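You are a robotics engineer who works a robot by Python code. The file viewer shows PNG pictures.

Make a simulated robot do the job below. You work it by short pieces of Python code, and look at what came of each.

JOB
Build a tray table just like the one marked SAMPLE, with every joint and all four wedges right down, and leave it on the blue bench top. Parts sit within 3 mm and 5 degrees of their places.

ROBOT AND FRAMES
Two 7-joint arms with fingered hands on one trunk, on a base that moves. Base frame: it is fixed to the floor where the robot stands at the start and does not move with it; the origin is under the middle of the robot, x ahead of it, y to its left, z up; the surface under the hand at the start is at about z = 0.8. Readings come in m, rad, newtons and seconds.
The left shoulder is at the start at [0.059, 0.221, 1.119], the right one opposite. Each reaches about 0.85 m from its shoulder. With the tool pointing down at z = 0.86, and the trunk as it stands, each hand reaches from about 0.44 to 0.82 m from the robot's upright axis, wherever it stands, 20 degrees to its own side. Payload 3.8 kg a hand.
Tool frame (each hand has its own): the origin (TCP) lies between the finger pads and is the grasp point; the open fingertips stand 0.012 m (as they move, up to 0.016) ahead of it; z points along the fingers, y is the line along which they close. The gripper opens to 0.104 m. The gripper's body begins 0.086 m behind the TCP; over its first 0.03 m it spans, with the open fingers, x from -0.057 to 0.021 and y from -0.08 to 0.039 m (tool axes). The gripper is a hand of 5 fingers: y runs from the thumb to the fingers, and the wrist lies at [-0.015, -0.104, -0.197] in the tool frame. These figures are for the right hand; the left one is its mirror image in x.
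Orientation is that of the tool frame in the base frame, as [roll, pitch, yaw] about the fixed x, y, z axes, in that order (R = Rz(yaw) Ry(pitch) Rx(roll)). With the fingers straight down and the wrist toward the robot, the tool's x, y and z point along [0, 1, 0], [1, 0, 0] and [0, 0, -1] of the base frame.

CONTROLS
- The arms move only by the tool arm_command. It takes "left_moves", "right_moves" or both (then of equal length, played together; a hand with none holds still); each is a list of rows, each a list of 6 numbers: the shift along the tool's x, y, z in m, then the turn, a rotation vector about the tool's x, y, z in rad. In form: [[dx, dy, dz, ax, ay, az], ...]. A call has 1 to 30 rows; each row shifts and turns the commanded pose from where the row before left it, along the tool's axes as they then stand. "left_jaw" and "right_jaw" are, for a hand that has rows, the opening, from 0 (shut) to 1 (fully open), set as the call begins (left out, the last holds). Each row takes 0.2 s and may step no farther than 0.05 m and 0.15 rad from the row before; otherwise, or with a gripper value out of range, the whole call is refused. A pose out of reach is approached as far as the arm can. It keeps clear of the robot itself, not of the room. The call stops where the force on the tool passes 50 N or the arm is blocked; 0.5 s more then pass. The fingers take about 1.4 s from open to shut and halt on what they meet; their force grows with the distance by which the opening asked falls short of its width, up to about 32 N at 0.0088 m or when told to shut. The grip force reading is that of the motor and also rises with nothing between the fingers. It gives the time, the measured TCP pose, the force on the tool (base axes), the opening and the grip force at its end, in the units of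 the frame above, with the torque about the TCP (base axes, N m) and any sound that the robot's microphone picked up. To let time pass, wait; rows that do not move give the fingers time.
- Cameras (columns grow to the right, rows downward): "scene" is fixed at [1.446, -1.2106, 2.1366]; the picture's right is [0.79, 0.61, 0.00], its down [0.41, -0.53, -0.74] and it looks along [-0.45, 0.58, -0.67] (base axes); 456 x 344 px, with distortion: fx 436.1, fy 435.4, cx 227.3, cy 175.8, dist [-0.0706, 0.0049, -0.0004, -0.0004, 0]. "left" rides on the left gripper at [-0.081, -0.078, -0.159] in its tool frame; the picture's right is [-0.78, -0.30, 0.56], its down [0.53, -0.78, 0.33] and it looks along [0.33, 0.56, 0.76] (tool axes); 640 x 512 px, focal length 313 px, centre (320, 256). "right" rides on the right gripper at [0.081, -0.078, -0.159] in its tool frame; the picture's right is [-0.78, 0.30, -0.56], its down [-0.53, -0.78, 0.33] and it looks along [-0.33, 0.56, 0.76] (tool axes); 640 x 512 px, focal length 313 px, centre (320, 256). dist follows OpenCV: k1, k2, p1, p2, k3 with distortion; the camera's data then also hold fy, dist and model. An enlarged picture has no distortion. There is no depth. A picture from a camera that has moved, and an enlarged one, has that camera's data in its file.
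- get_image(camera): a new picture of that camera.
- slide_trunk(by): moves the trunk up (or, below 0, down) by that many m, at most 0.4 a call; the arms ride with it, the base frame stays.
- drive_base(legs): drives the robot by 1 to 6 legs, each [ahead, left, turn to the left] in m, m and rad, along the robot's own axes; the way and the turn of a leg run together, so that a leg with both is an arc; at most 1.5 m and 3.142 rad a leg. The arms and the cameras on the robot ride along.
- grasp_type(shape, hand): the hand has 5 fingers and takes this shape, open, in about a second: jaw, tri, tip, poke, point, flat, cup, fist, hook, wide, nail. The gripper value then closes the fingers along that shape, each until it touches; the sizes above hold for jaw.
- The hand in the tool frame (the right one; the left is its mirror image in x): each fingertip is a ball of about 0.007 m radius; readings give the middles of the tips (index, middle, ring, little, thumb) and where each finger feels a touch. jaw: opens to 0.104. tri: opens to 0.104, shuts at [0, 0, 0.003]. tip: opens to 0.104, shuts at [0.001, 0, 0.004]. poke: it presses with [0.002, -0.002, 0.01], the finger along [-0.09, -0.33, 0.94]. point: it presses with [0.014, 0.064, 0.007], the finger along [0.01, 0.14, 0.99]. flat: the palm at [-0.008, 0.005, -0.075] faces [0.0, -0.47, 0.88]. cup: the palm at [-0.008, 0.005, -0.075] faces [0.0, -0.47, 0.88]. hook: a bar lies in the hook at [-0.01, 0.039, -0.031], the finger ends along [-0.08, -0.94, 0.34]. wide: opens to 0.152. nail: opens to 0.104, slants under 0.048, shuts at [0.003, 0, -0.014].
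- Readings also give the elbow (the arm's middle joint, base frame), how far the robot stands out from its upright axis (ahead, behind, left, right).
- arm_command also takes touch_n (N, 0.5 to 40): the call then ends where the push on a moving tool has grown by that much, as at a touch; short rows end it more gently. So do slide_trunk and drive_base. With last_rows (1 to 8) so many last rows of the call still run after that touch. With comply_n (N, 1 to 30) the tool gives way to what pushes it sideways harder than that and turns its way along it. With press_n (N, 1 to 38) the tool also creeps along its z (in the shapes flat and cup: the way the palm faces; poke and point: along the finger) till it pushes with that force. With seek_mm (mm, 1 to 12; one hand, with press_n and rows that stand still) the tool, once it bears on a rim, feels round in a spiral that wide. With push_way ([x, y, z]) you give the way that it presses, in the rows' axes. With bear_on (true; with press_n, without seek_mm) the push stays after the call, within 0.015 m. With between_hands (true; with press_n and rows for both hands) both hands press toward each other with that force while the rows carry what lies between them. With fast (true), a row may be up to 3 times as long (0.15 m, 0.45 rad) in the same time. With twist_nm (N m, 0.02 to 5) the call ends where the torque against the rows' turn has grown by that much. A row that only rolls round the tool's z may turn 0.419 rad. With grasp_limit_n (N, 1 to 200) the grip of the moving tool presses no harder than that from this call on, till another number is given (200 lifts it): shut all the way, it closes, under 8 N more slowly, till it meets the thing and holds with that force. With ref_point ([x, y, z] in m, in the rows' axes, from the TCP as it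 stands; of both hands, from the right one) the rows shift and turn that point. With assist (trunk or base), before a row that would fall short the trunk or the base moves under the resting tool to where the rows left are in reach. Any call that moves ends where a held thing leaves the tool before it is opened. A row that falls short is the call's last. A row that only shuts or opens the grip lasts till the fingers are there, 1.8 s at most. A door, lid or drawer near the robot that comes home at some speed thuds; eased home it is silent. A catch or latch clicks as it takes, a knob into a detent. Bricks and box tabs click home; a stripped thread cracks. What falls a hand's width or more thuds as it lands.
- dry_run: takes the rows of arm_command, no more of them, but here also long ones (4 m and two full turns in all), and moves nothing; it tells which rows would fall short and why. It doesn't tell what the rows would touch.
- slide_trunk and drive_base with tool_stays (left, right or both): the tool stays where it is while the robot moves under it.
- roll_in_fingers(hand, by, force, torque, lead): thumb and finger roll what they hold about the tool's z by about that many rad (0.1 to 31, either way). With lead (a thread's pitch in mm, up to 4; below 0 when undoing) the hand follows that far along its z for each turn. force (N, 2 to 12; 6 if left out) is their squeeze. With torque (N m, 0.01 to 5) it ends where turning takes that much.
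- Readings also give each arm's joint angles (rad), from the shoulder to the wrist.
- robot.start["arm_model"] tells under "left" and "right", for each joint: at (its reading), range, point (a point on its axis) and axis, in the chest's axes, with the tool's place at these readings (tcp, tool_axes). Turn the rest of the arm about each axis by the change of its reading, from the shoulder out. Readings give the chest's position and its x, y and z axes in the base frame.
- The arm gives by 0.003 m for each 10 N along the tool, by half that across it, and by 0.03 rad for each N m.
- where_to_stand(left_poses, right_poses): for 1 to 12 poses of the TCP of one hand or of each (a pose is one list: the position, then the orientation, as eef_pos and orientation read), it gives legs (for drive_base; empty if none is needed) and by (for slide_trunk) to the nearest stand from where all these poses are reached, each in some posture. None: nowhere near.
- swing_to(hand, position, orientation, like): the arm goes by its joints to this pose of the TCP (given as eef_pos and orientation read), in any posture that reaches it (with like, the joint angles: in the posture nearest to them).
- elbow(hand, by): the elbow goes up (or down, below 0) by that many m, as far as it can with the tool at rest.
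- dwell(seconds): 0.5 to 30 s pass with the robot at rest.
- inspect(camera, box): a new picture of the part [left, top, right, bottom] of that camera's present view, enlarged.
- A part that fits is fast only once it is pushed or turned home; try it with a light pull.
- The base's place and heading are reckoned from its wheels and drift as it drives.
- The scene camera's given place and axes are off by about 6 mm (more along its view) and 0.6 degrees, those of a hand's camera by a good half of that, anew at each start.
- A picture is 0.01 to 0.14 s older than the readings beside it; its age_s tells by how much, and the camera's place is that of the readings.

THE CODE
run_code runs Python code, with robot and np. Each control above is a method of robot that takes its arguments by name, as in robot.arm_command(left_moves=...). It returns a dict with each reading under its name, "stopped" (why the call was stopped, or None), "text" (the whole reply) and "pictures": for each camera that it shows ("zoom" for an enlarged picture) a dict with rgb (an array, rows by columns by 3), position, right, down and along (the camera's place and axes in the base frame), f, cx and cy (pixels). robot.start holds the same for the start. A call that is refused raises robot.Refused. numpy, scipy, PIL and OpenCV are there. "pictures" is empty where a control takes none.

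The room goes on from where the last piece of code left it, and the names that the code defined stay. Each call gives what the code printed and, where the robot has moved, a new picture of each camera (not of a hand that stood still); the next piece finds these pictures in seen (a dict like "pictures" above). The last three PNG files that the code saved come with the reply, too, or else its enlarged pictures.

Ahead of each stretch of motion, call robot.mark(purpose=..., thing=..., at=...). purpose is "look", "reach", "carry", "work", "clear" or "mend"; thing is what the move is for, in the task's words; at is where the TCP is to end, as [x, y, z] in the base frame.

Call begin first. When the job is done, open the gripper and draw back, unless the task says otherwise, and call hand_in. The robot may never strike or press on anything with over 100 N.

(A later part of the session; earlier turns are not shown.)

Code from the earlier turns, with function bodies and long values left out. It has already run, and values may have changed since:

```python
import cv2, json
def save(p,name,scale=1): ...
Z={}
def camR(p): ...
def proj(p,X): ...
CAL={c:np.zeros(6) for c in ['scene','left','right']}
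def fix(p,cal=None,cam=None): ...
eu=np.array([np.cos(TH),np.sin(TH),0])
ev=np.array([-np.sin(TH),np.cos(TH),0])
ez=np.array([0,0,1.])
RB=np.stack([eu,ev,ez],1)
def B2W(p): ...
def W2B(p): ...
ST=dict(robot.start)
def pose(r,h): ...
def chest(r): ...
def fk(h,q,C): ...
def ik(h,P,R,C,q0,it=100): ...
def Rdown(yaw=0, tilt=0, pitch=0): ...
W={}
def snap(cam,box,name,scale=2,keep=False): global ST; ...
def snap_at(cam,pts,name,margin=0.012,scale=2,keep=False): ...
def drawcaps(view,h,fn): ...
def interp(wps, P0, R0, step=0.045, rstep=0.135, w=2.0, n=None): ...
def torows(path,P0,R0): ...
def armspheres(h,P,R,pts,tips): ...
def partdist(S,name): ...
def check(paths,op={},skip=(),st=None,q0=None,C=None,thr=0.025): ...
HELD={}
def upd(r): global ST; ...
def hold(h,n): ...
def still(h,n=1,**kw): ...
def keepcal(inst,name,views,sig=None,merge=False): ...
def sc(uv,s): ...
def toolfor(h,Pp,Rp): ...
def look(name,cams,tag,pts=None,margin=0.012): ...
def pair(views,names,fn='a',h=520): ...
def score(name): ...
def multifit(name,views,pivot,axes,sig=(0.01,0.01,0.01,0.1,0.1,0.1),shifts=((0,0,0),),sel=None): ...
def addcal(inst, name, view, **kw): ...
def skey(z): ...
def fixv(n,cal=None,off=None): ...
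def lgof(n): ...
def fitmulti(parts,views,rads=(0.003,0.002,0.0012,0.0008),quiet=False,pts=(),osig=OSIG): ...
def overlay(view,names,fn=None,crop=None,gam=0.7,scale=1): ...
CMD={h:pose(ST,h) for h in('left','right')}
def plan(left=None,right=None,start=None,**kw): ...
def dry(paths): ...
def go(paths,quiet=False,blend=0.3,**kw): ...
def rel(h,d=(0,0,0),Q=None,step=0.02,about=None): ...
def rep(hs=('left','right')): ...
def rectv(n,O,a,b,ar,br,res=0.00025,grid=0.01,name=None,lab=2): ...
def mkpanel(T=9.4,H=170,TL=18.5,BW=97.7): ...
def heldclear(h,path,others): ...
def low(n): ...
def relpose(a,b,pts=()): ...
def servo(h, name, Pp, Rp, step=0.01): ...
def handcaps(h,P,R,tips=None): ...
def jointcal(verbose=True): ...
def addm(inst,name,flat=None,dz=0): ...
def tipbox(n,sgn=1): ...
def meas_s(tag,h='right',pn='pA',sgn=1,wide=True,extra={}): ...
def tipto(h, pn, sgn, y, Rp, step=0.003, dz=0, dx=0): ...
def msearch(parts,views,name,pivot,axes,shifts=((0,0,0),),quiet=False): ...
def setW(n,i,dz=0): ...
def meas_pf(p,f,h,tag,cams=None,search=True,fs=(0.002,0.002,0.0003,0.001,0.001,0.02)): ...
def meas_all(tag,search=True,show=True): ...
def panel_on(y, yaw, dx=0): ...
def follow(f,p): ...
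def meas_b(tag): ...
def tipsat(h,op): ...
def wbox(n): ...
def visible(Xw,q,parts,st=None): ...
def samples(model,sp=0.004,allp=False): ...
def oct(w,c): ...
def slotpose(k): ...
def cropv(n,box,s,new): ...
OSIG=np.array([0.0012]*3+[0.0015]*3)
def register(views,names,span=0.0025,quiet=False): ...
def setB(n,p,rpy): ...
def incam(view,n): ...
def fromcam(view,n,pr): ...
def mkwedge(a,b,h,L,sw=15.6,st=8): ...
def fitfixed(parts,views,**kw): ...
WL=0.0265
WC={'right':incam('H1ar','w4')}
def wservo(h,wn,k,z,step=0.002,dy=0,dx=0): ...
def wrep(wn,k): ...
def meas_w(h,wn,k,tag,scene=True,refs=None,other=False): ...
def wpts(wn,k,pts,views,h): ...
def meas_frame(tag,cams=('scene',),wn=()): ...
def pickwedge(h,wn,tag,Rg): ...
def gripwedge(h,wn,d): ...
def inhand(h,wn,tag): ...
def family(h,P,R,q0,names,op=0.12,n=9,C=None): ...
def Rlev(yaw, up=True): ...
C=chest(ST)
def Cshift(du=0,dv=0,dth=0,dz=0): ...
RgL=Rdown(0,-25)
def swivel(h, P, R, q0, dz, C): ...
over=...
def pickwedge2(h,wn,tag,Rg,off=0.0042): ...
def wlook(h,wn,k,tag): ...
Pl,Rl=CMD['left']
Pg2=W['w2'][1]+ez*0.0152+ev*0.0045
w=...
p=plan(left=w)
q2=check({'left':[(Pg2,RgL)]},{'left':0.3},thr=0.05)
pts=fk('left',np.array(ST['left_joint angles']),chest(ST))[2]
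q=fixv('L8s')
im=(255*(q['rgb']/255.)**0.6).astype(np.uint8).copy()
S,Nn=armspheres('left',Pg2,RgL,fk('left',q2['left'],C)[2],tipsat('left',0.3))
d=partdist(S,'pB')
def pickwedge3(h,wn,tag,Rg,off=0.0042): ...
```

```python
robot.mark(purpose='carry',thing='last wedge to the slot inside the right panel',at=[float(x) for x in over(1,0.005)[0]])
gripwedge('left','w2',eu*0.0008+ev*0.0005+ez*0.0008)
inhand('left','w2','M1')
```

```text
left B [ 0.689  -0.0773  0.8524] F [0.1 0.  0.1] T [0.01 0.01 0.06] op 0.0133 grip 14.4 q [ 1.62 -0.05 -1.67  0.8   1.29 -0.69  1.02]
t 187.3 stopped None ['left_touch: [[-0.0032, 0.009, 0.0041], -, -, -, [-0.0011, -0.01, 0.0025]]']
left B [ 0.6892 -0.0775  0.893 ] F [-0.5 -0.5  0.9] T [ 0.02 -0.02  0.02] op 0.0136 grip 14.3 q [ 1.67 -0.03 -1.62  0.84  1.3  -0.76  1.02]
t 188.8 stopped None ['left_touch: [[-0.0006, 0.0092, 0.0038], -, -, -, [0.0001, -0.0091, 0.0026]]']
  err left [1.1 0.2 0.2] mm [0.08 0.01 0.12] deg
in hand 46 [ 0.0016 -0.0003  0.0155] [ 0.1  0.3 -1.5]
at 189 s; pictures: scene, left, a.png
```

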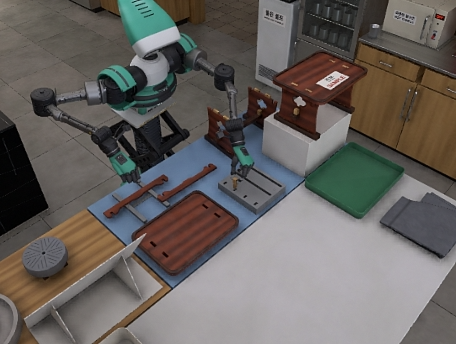

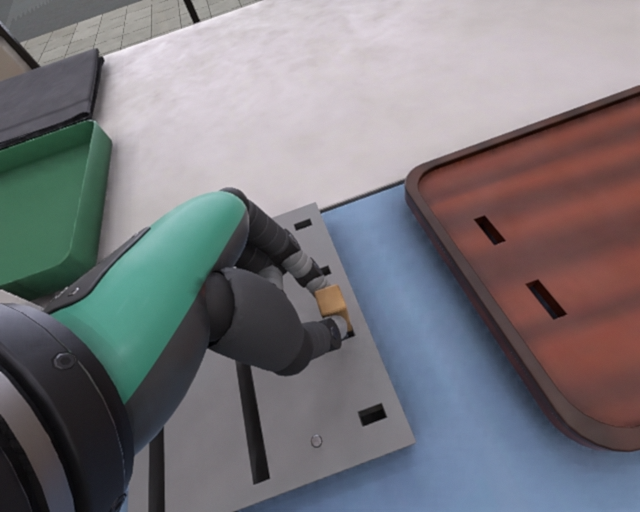

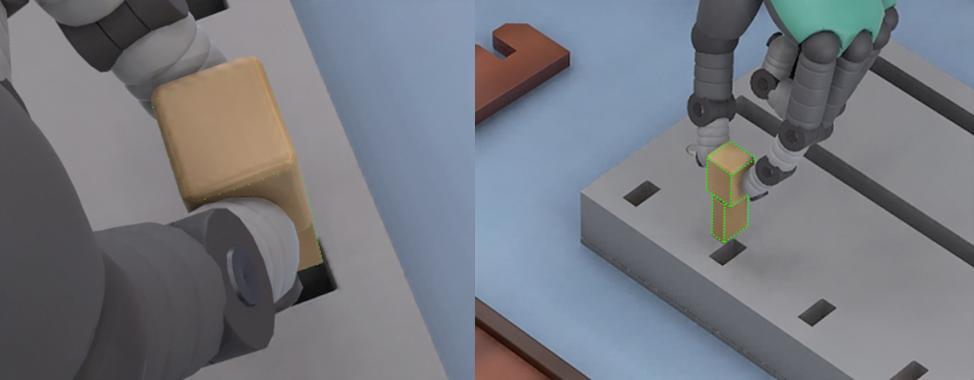

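```python
WC0=WC['left']
SP,SR=slotpose(1)
Pa,Ra=toolfor('left',SP+ez*(WL+0.012)+SR[:,1]*0.005,SR)
w=[(CMD['left'][0]+ez*0.05-eu*0.03+ev*0.01,RgL,0.035),(B2W((0.56,0.03,1.06)),RgL),(B2W((0.48,0.12,1.085)),Ra),(B2W((0.44,0.15,1.05)),Ra,0.035),(Pa+ez*0.06+ev*0.018,Ra,0.035),(Pa,Ra,0.02)]
p=plan(left=w); q=check(p,{'left':0.12},skip=('w2',),thr=0.04); heldclear('left',p['left'],['pA','pB','str','box','sample']); d=dry(p)
if d['text'].startswith('every'):
    r=go(p); meas_w('left','w2',1,'M2',scene=False); wlook('left','w2',1,'M2')
```

```text
rows 17 ikerr {'left': np.float64(0.0001)} margin {'left': 0.15} {'left': [1.77, 1.16, -1.63, 2.37, 1.08, -0.91, 1.38]}
  close: {('left', 'pB'): (0.005, 'th', 16), ('left', 'w4'): (0.031, 'i', 16)}
  held: {'pA': (0.214, 11), 'pB': (0.003, 16), 'str': (0.012, 16), 'box': (0.143, 8), 'sample': (0.139, 8)}
DRY every row is in reach
left B [0.4281 0.1189 0.9366] F [0.5 0.8 0.3] T [ 0.01 -0.03  0.02] op 0.0137 grip 13.9 q [ 1.8   1.17 -1.65  2.37  1.09 -0.9   1.38]
t 192.6 stopped None ['left_touch: [[-0.0009, 0.0093, 0.0039], -, -, -, [-0.0005, -0.0093, 0.0028]]']
  err left [ 0.1 -1.6  0.3] mm [-0.3   0.28 -0.09] deg
score 47 tip in slot [-0.9  3.8 10.3] head [-0.7  4.  36.8] rpy [-0.4  0.4 -0.6]
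  panel at [  -0.2 -132.3    9.8] [ 0.3 -0.4 -1.7] str [0.4345 0.2317 0.8727] [ 0.5 -0.6  0.3  0.8  0.7 -0.8]
at 193 s; pictures: scene, left, a.png
```

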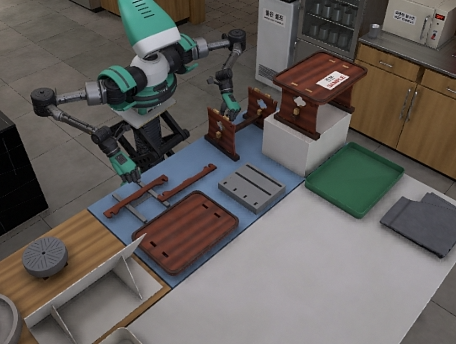

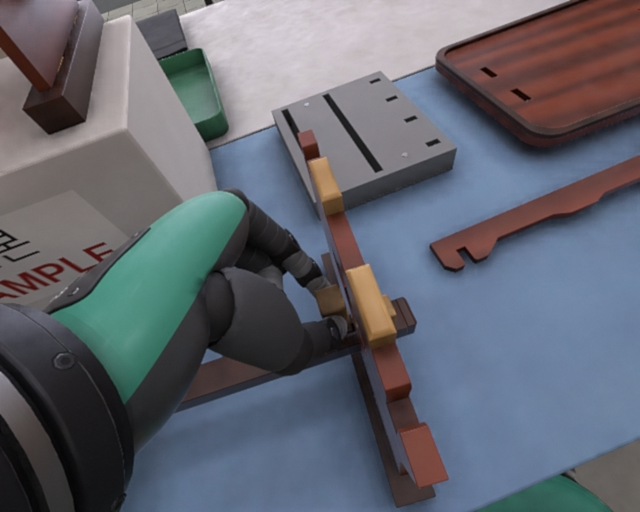

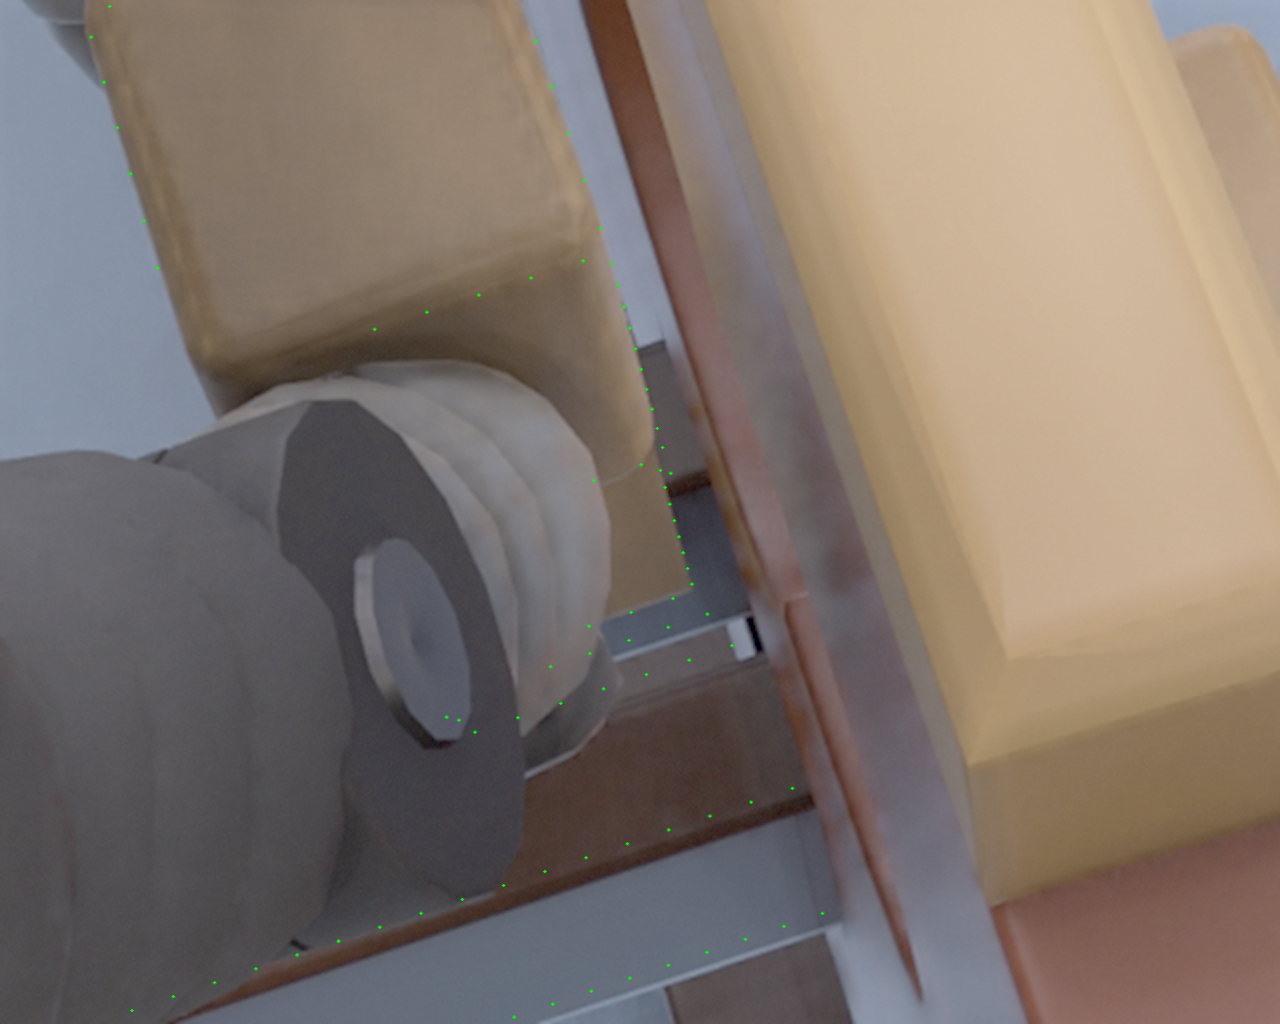

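```python
fitmulti({'str':(0.001,0.0003,0.0002,0.001,0.001,0.001)},['M2y'],rads=(0.0012,0.0008,0.0005),osig=OSIG*0.01) if False else None
wpts('w2',1,[('M2y',-1,-1,(692,588))],['M2y'],'left'); WC0=WC['left']
SP,SR=slotpose(1)
robot.mark(purpose='work',thing='last wedge into the slot inside the right panel',at=[float(x) for x in toolfor('left',SP,SR)[0]])
r=go(plan(left=[wservo('left','w2',1,0.003,0.003,dy=0.0025,dx=-0.0005),wservo('left','w2',1,0.0025,0.001,dy=0.0,dx=-0.0005)],w=1),touch_n=4)
meas_w('left','w2',1,'M3',scene=False); fromcam('M3z','w2',WC0); WC['left']=WC0; hold('left','w2'); wrep('w2',1); wlook('left','w2',1,'M3')
```

```text
tip in slot [-0.8  3.8 10.4] head [-0.6  4.  36.9] rpy [-0.4  0.4 -0.5]
  res [[0.0, 0.0]]
left B [0.4278 0.117  0.9277] F [-0.3  1.3  0.8] T [0.01 0.   0.02] op 0.0137 grip 14.1 q [ 1.78  1.15 -1.66  2.37  1.03 -0.91  1.42]
t 194.4 stopped None ['left_touch: [[-0.0015, 0.0082, 0.0044], -, -, -, [-0.0008, -0.0095, 0.0038]]']
  err left [ 0.   1.7 -1. ] mm [-0.05  0.13 -0.07] deg
score 19 tip in slot [-0.5  0.5  1.1] head [-0.5  0.4 27.6] rpy [0.  0.  0.5]
  panel at [  -0.1 -133.    10. ] [ 0.3 -0.4 -1.7] str [0.4344 0.2322 0.8726] [ 0.1 -0.6  0.7  0.7  0.4 -1. ]
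tip in slot [-0.4  0.5  1.1] head [-0.4  0.5 27.6] rpy [-0.   0.1  0.1]
at 194 s; pictures: scene, left, a.png
```

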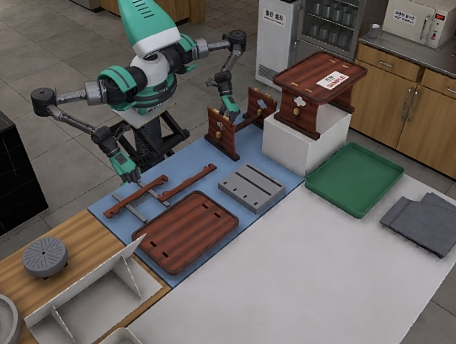

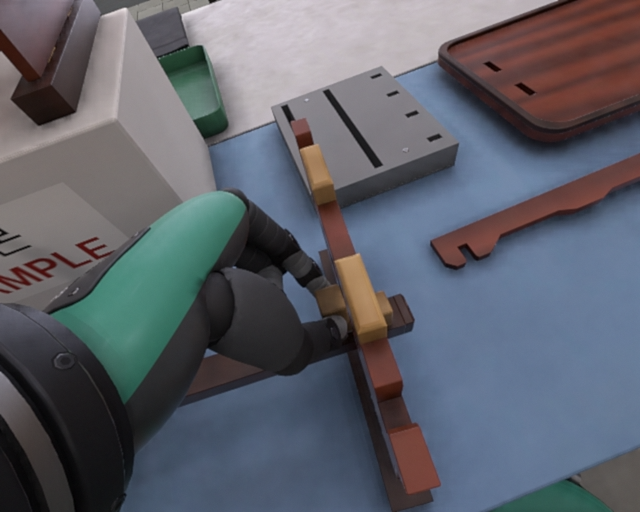

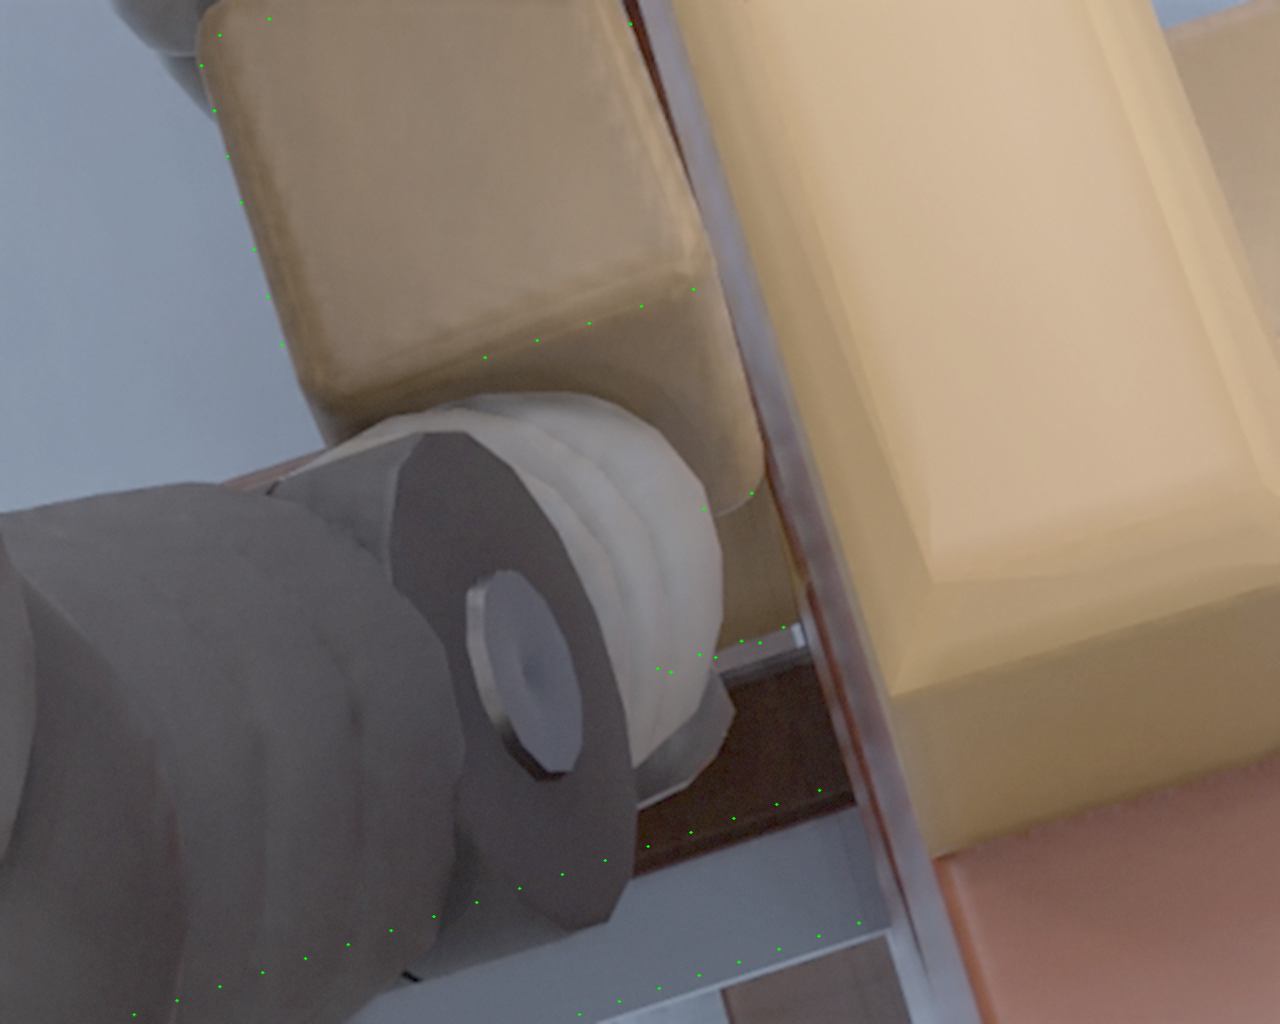

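```python
kw=dict(dy=-0.0005,dx=-0.0004)
p=plan(left=[wservo('left','w2',1,0.0008,0.0008,**kw),wservo('left','w2',1,-0.004,0.0015,**kw),wservo('left','w2',1,-0.029,0.004,**kw)],w=0.5)
r=go(p,touch_n=6); wrep('w2',1)
```

```text
left B [0.4284 0.1144 0.9025] F [-0.5  0.7 -0.7] T [ 0.02 -0.01  0.02] op 0.0136 grip 14.0 q [ 1.71  1.14 -1.68  2.36  0.94 -0.87  1.45]
t 197.4 stopped stopped in row 12 (left hand): the force on the tool changed by as much as was asked; the commanded pose now lies on the row's line, as far along as the tool got ['left_touch: [[-0.0017, 0.0084, 0.0047], -, -, -, [-0.0014, -0.009, 0.0026]]']
  err left [ 0.7 -1.1  4.6] mm [-0.16 -0.09 -0.04] deg
tip in slot [  0.5  -2.1 -24.1] head [ 0.4 -2.1  2.4] rpy [-0.1 -0.1 -0. ]
at 197 s; pictures: scene, left
```

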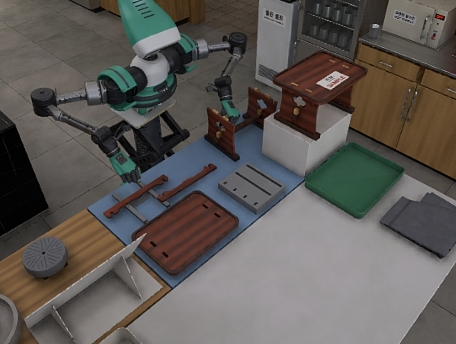

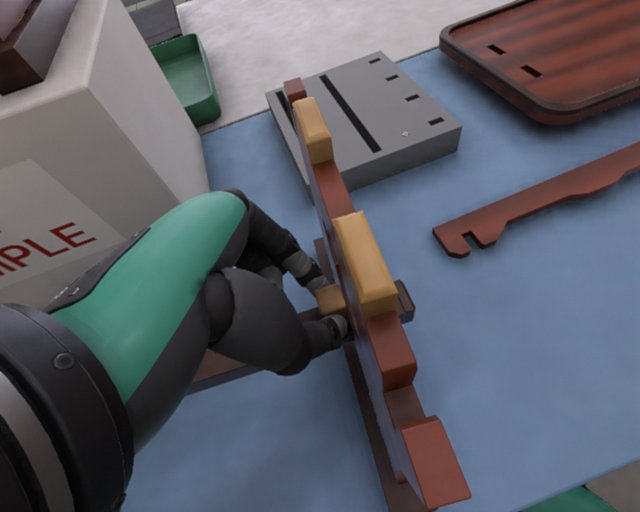

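```python
meas_w('left','w2',1,'M4',scene=False); fromcam('M4z','w2',WC0); WC['left']=WC0; hold('left','w2'); wrep('w2',1); wlook('left','w2',1,'M4')
vs=meas_frame('M4m'); pair(vs[:2],['pA','pB','f1','f2','str','w1','w3','w4'],'b',h=600)
```

```text
score 14 tip in slot [  0.3  -1.7 -22.7] head [ 0.5 -1.7  3.8] rpy [0.1 0.4 0.4]
  panel at [  -0.7 -134.4   10.1] [ 0.7 -0.7 -1.9] str [0.4345 0.2325 0.8725] [ 1.3  0.4  0.5 -0.6 -0.5  0.7]
tip in slot [  0.3  -1.6 -22.8] head [ 0.3 -1.6  3.7] rpy [ 0.  -0.1 -0.1]
str [0.4343 0.2326 0.8725] [-0.09  0.85 -3.27]
pA [0.4424 0.3657 0.8229] [ 0.08 -0.02 -2.5 ]
pB [0.4266 0.0991 0.8228] [ 1.27 -0.01 -5.14]
f1 [0.4429 0.3664 0.8225] [ 0.01  0.   -2.51]
f2 [0.4271 0.1    0.8223] [-0.   -0.01 -5.18]
panels on stretcher [[-0.1, -134.8, 0.1], [0.4, 133.3, 0.7]]
at 197 s; pictures: a.png, b.png
```

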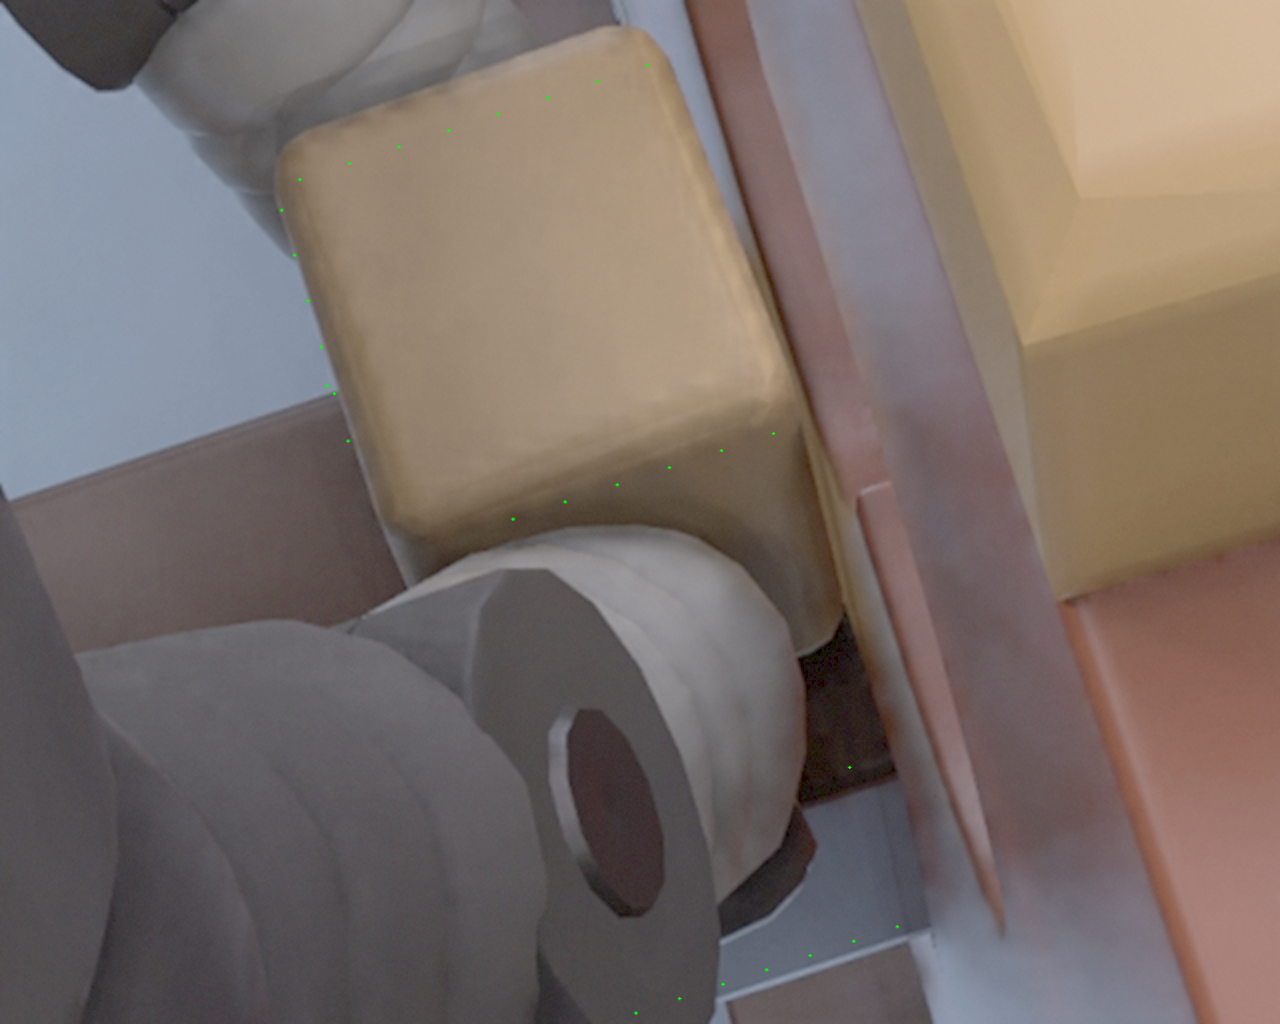

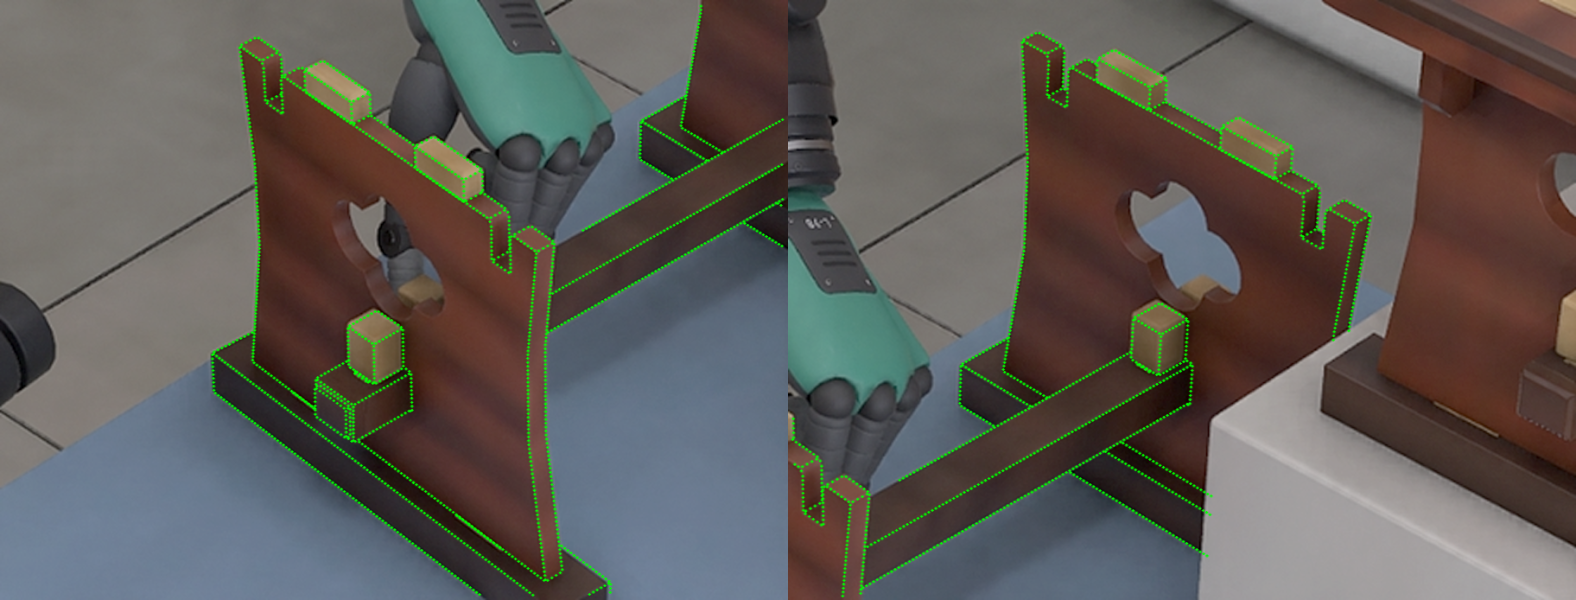

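```python
SP,SR=slotpose(1)
robot.mark(purpose='work',thing='press the last wedge right down',at=[float(x) for x in CMD['left'][0]-ez*0.004])
z0=pose(ST,'left')[0][2]
r=go(plan(left=[rel('left',SR[:,1]*0.001-ez*0.001,step=0.001),rel('left',SR[:,1]*0.001-ez*0.008,step=0.0015)],w=0.01),blend=0,touch_n=9)
print('sank',(z0-pose(ST,'left')[0][2])*1000)
meas_w('left','w2',1,'M5',scene=False); fromcam('M5z','w2',WC0); WC['left']=WC0; hold('left','w2'); wrep('w2',1); wlook('left','w2',1,'M5')
```

```text
left B [0.4293 0.1155 0.8977] F [1.  0.1 3. ] T [ 0.04 -0.03  0.01] op 0.0137 grip 13.7 q [ 1.7   1.14 -1.69  2.36  0.92 -0.86  1.45]
t 199.1 stopped None ['left_touch: [[-0.0009, 0.0085, 0.0041], -, -, -, [-0.0009, -0.009, 0.0037]]']
  err left [0.8 0.1 3.2] mm [-0.   -0.1  -0.01] deg
sank 4.7999999999999154
score 31 tip in slot [  0.6  -0.6 -28.4] head [ 0.7 -0.5 -1.9] rpy [-0.2  0.2 -0. ]
  panel at [  -0.7 -134.5   10. ] [ 0.7 -0.8 -1.9] str [0.4345 0.2329 0.8725] [-0.5 -0.6  0.4  0.9 -0.1  0.2]
tip in slot [  0.6  -0.6 -28.5] head [ 0.4 -0.5 -2. ] rpy [-0.1 -0.3 -0.2]
at 199 s; pictures: scene, left, a.png
```

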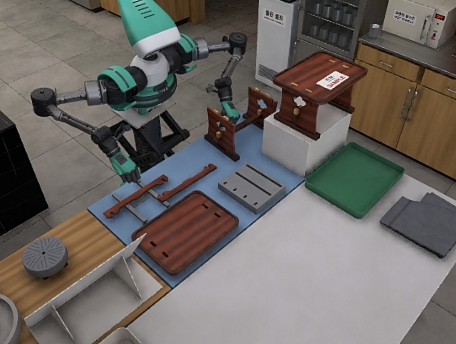

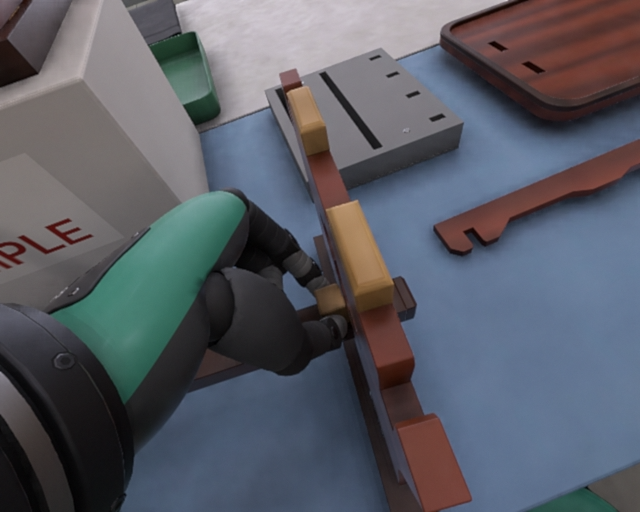

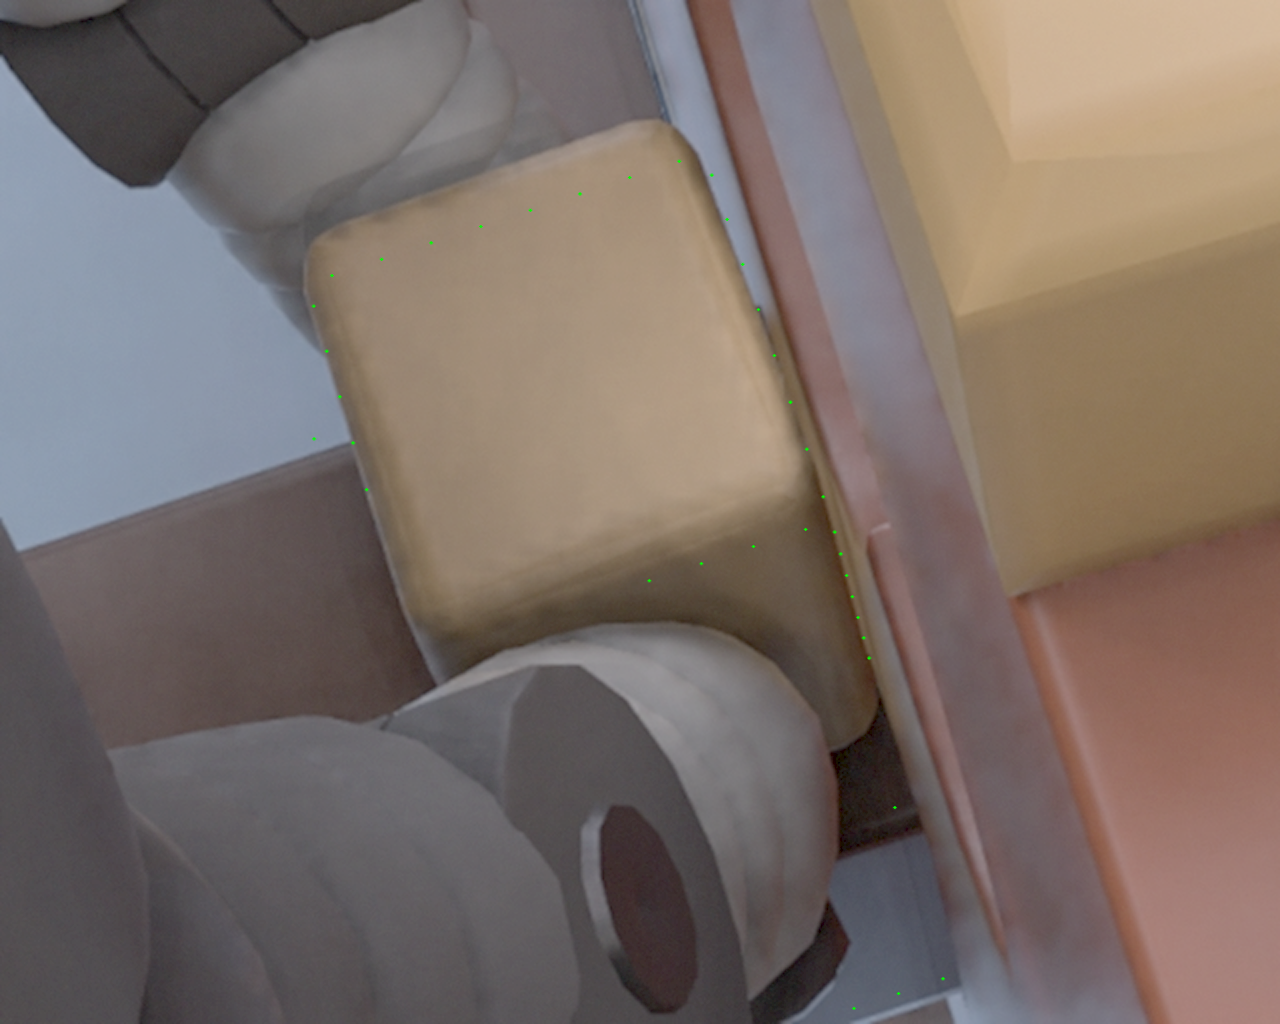

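```python
z0=pose(ST,'left')[0][2]
r=go(plan(left=[rel('left',-ez*0.003,step=0.001)],w=0.01),blend=0,touch_n=6)
print('sank',(z0-pose(ST,'left')[0][2])*1000)
SP,SR=slotpose(1)
if ST['left_contact_force'][2]>5:
    robot.mark(purpose='clear',thing='last wedge',at=[float(x) for x in CMD['left'][0]+ez*0.005])
    HELD.pop('left',None); W['w2']=(W['w2'][0],SP.copy(),SR.copy())
    r=go(plan(left=[rel('left',ez*0.005+SR[:,1]*0.001,step=0.0015)],w=0.01),blend=0,left_jaw=0.3)
    snap('left',[0,0,640,512],'M6f',2); register(['M6f'],['pB','str']); wlook('left','w2',1,'M6')
    vs=meas_frame('M6m')
```

```text
left B [0.4294 0.1156 0.8976] F [0.2 0.3 2.5] T [-0.01 -0.02 -0.02] op 0.0138 grip 14.0 q [ 1.7   1.14 -1.68  2.36  0.92 -0.86  1.45]
t 200.5 stopped stopped in row 4 (left hand): the force on the tool changed by as much as was asked; the commanded pose now lies on the row's line, as far along as the tool got ['left_touch: [[-0.0007, 0.0087, 0.0043], -, -, -, [-0.0008, -0.009, 0.0033]]']
  err left [0.9 0.2 6.1] mm [-0.   -0.1  -0.01] deg
sank 0.10000000000010001
at 201 s; pictures: scene
```

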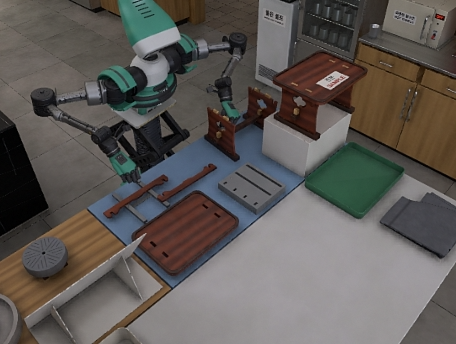

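```python
robot.mark(purpose='clear',thing='last wedge',at=[float(x) for x in CMD['left'][0]+ez*0.003])
HELD.pop('left',None); W['w2']=(W['w2'][0],SP.copy(),SR.copy())
r=go(plan(left=[rel('left',ez*0.002+SR[:,1]*0.0005,step=0.0008)],w=0.01),blend=0,left_jaw=0.3)
snap('left',[0,0,640,512],'M6f',2); register(['M6f'],['pB','str']); wlook('left','w2',1,'M6')
vs=meas_frame('M6m')
```

```text
left B [0.4285 0.1169 0.8972] F [0.2 0.1 0.3] T [-0.02 -0.    0.03] op 0.0304 grip 0.1 q [ 1.7   1.15 -1.68  2.36  0.92 -0.86  1.45]
t 202.6 stopped None []
  err left [-0.9  0.7 -2.4] mm [0.   0.1  0.01] deg
reg ('left', 202.6) 138 [-0.1  0.1 -0.9 -0.4 -1.8  1. ]
str [0.4344 0.2327 0.8724] [-0.11  1.08 -3.19]
pA [0.4424 0.3658 0.823 ] [ 0.03 -0.03 -2.5 ]
pB [0.4265 0.0991 0.8226] [ 0.19  0.06 -5.11]
f1 [0.443  0.3665 0.8225] [ 0.01  0.   -2.51]
f2 [0.4271 0.1    0.8223] [-0.01 -0.01 -5.2 ]
panels on stretcher [[-0.4, -134.1, -0.1], [0.5, 133.3, 0.8]]
at 203 s; pictures: scene, left, a.png
```

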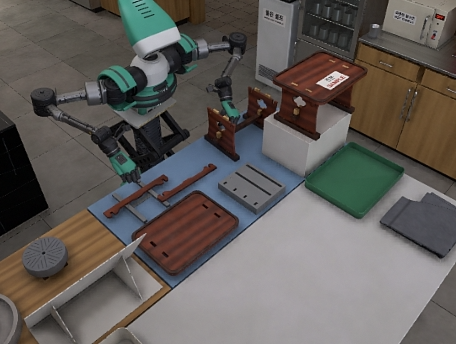

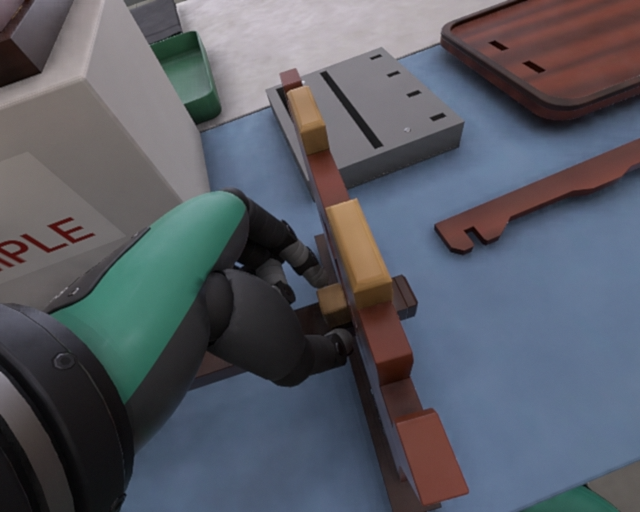

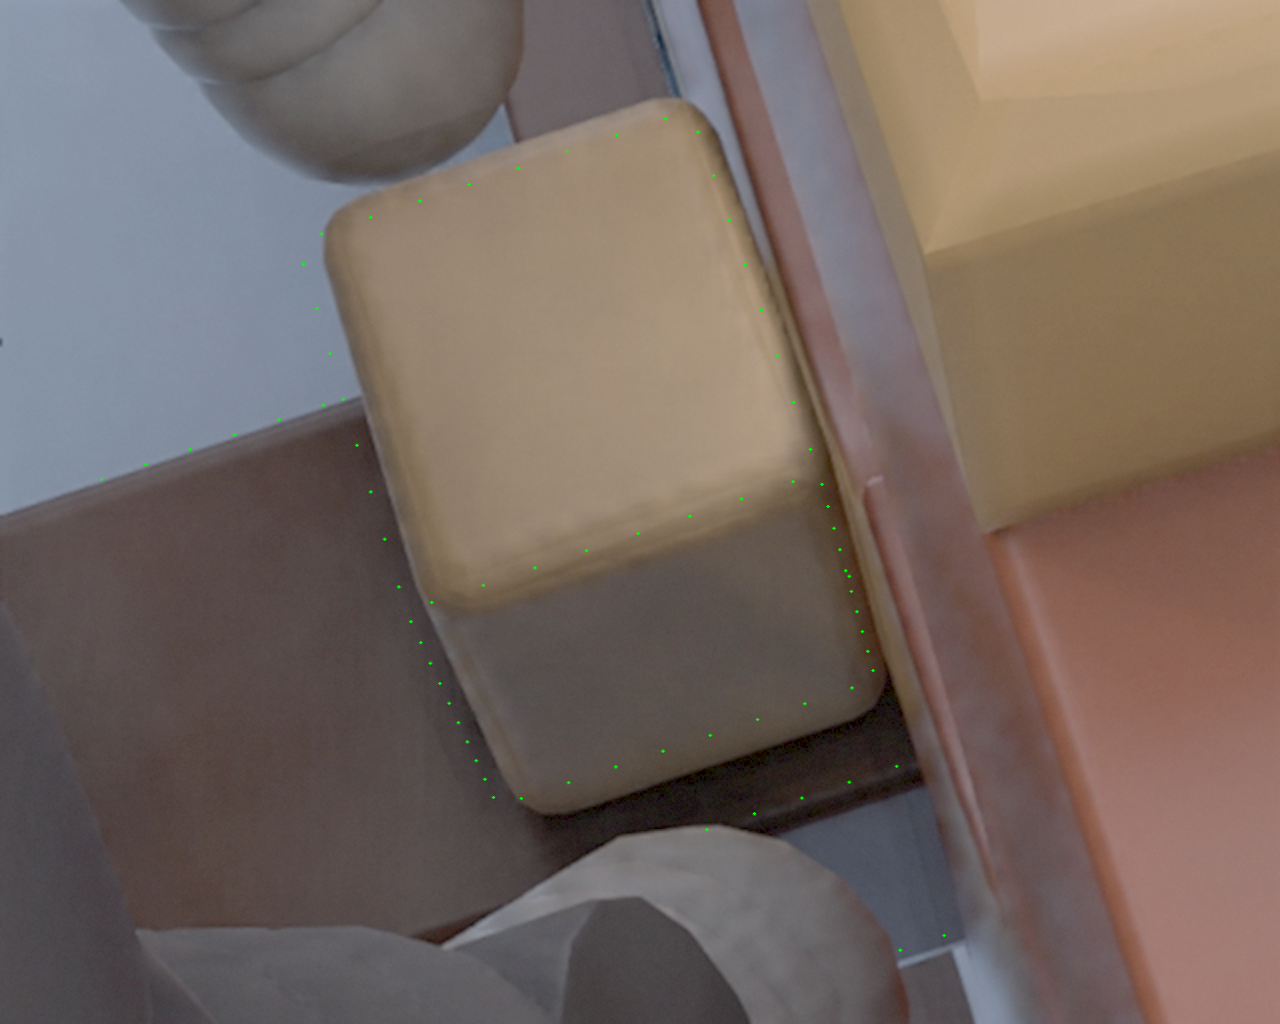

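```python
_,PF,RF=W['f2']; C=chest(ST)
a=0.092
for lean,pitch,yaw in((-25,0,0),(-30,10,0),(-30,-10,0),(-35,15,0),(-35,-15,0),(-40,0,-15),(-35,-12,-15),(-35,12,-15)):
    Rp=Rdown(yaw-4,lean,pitch); tipc=PF+RF@[-a,0.015+0.007,0]; tipc[2]=0.8115
    Pp=tipc-Rp@np.array([0,-0.008,0.003])
    q,e=ik('left',Pp,Rp,C,ST['left_joint angles']); pts=fk('left',q,C)[2]
    print(lean,pitch,yaw,'e',round(e,4),np.round(q,2),'wrist',W2B(pts[5]),'elbow',W2B(pts[3]))
    check({'left':[(Pp,Rp)]},{'left':0.0},thr=0.03)
```

```text
-25 0 0 e 0.0054 [ 1.49  1.31 -1.86  2.49  0.52 -0.72  1.54] wrist [0.2538 0.2362 0.9843] elbow [0.0991 0.5102 1.0814]
rows 1 ikerr {'left': np.float64(0.0054)} margin {'left': 0.02} {'left': [1.48, 1.31, -1.85, 2.49, 0.52, -0.72, 1.54]}
  close: {('left', 'bench'): (0.002, 'i', 0), ('left', 'pB'): (0.01, 'i', 0), ('left', 'f2'): (-0.003, 'i', 0)}
-30 10 0 e 0.0 [ 1.53  1.3  -1.82  2.42  0.89 -0.69  1.38] wrist [0.2794 0.2478 0.9916] elbow [0.1032 0.5097 1.0851]
rows 1 ikerr {'left': np.float64(0.0)} margin {'left': 0.09} {'left': [1.53, 1.3, -1.82, 2.42, 0.89, -0.69, 1.38]}
  close: {('left', 'bench'): (-0.0, 'i', 0), ('left', 'pB'): (0.01, 'i', 0), ('left', 'f2'): (-0.003, 'i', 0), ('left', 'str'): (0.022, 'knuckles', 0)}
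-30 -10 0 e 0.0087 [ 1.35  1.4  -1.87  2.49  0.04 -0.52  1.81] wrist [0.2294 0.2549 0.9525] elbow [0.07   0.5148 1.077 ]
rows 1 ikerr {'left': np.float64(0.0087)} margin {'left': 0.02} {'left': [1.32, 1.4, -1.84, 2.49, 0.05, -0.52, 1.8]}
  close: {('left', 'bench'): (0.002, 'th', 0), ('left', 'pB'): (0.01, 'i', 0), ('left', 'f2'): (-0.003, 'i', 0)}
-35 15 0 e 0.0 [ 1.53  1.31 -1.82  2.36  1.09 -0.64  1.27] wrist [0.2936 0.2608 0.9866] elbow [0.1025 0.5099 1.0858]
rows 1 ikerr {'left': np.float64(0.0)} margin {'left': 0.15} {'left': [1.53, 1.31, -1.82, 2.36, 1.09, -0.64, 1.27]}
  close: {('left', 'bench'): (-0.002, 'i', 0), ('left', 'pB'): (0.01, 'i', 0), ('left', 'f2'): (-0.003, 'i', 0), ('left', 'str'): (0.017, 'knuckles', 0)}
-35 -15 0 e 0.0 [ 1.17  1.45 -1.77  2.49 -0.33 -0.42  2.08] wrist [0.2133 0.2664 0.9367] elbow [0.0507 0.5164 1.0761]
rows 1 ikerr {'left': np.float64(0.0)} margin {'left': 0.02} {'left': [1.17, 1.45, -1.77, 2.49, -0.33, -0.42, 2.08]}
  close: {('left', 'bench'): (0.002, 'th', 0), ('left', 'pB'): (0.01, 'i', 0), ('left', 'f2'): (-0.003, 'i', 0)}
-40 0 -15 e 0.0 [ 1.56  1.36 -1.95  2.29  1.51 -0.3   0.52] wrist [0.292  0.2942 0.9552] elbow [0.0858 0.5137 1.0885]
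rows 1 ikerr {'left': np.float64(0.0)} margin {'left': 0.22} {'left': [1.56, 1.36, -1.95, 2.29, 1.51, -0.3, 0.52]}
  close: {('left', 'bench'): (0.002, 'th', 0), ('left', 'pB'): (0.007, 'i', 0), ('left', 'f2'): (-0.006, 'i', 0), ('left', 'str'): (0.012, 'knuckles', 0)}
-35 -12 -15 e 0.0001 [ 1.47  1.43 -1.95  2.37  0.74 -0.14  1.04] wrist [0.2591 0.2917 0.9434] elbow [0.0652 0.5164 1.086 ]
rows 1 ikerr {'left': np.float64(0.0001)} margin {'left': 0.15} {'left': [1.47, 1.43, -1.95, 2.37, 0.74, -0.14, 1.04]}
  close: {('left', 'bench'): (0.002, 'th', 0), ('left', 'pB'): (0.007, 'i', 0), ('left', 'f2'): (-0.006, 'i', 0), ('left', 'str'): (0.024, 'knuckles', 0)}
-35 12 -15 e 0.0 [ 1.59  1.26 -1.86  2.27  1.45 -0.59  0.75] wrist [0.3203 0.2707 0.9835] elbow [0.1161 0.5066 1.0889]
rows 1 ikerr {'left': np.float64(0.0)} margin {'left': 0.25} {'left': [1.59, 1.26, -1.86, 2.27, 1.45, -0.59, 0.75]}
  close: {('left', 'bench'): (-0.001, 'i', 0), ('left', 'pB'): (0.007, 'i', 0), ('left', 'f2'): (-0.006, 'i', 0), ('left', 'str'): (0.003, 'knuckles', 0)}
at 203 s; pictures: none, as the robot has not moved
```

```python
Rp=Rdown(-6,-32,7); a=0.104
def pushpose(g): 
    tipc=PF+RF@[-a,0.015+0.007+g,0]; tipc[2]=0.8145
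    return tipc-Rp@np.array([0,-0.009,0.003])
Pl,Rl=CMD['left']
p1=plan(left=[(Pl+ev*0.012+ez*0.012,Rl,0.012),(Pl+ev*0.035+ez*0.022-eu*0.01,Rdown(-5,-28,3),0.025)],w=1)
p2=plan(left=[(B2W((0.37,0.165,0.905)),Rp,0.03),(pushpose(0.018)+ez*0.03,Rp,0.03),(pushpose(0.004),Rp,0.015)],start={'left':p1['left'][-1]})
q=check(p1,{'left':0.3},thr=0.02); q=check(p2,{'left':0.05},q0=q,thr=0.03); d=dry({'left':p1['left']+p2['left']+[(pushpose(-0.008),Rp)]})
if d['text'].startswith('every'):
    robot.mark(purpose='reach',thing='right foot, to square it for the aprons',at=[float(x) for x in pushpose(0.004)])
    go(p1,quiet=True,blend=0); r=go(p2,left_jaw=0.05)
    snap('left',[0,0,640,512],'N1f',2); register(['N1f'],['pB','f2','str'])
    P,R=pose(ST,'left'); tips=np.array(ST['left_fingertips'])[[0,4]]
    q=fixv('N1f'); q0=fix(Z['N1f']); sh=q['position']-q0['position']; print('cam shift',np.round(RB.T@sh*1000,1))
    for t in tips: print(np.round(RF.T@(P+R@t-PF)*1000,1))
    snap_at('left',np.array([P+R@t for t in tips]),'N1z',0.025); overlay('N1z',['f2','pB'],'a',scale=0.7)
```

```text
rows 4 ikerr {'left': np.float64(0.0001)} margin {'left': 0.16} {'left': [1.76, 1.29, -1.66, 2.32, 1.28, -0.8, 1.12]}
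  close: {('left', 'pB'): (0.004, 'th', 0), ('left', 'str'): (0.011, 'th', 0), ('left', 'w2'): (0.005, 'th', 0)}
rows 9 ikerr {'left': np.float64(0.0001)} margin {'left': 0.03} {'left': [1.52, 1.39, -1.85, 2.46, 0.86, -0.6, 1.32]}
  close: {('left', 'bench'): (0.003, 'i', 8), ('left', 'pB'): (0.015, 'i', 8), ('left', 'f2'): (0.001, 'i', 8), ('left', 'str'): (0.022, 'i', 1), ('left', 'w2'): (0.023, 'i', 0)}
DRY every row is in reach
left B [0.3348 0.137  0.8146] F [-0.7 -0.6  0.1] T [-0.    0.01  0.  ] op 0.0043 grip 0.1 q [ 1.45  1.39 -1.79  2.46  0.85 -0.61  1.32]
t 205.9 stopped None []
  err left [-0.4  1.  -1.3] mm [0.4  0.18 0.25] deg
reg ('left', 205.9) 221 [-0.3  1.5 -3.2 -0.  -0.5 -0.3]
cam shift [-2.5  1.4  2.2]
[-86.6  25.3 -11.9]
[-105.1   27.3   -8.5]
at 206 s; pictures: scene, left, a.png
```

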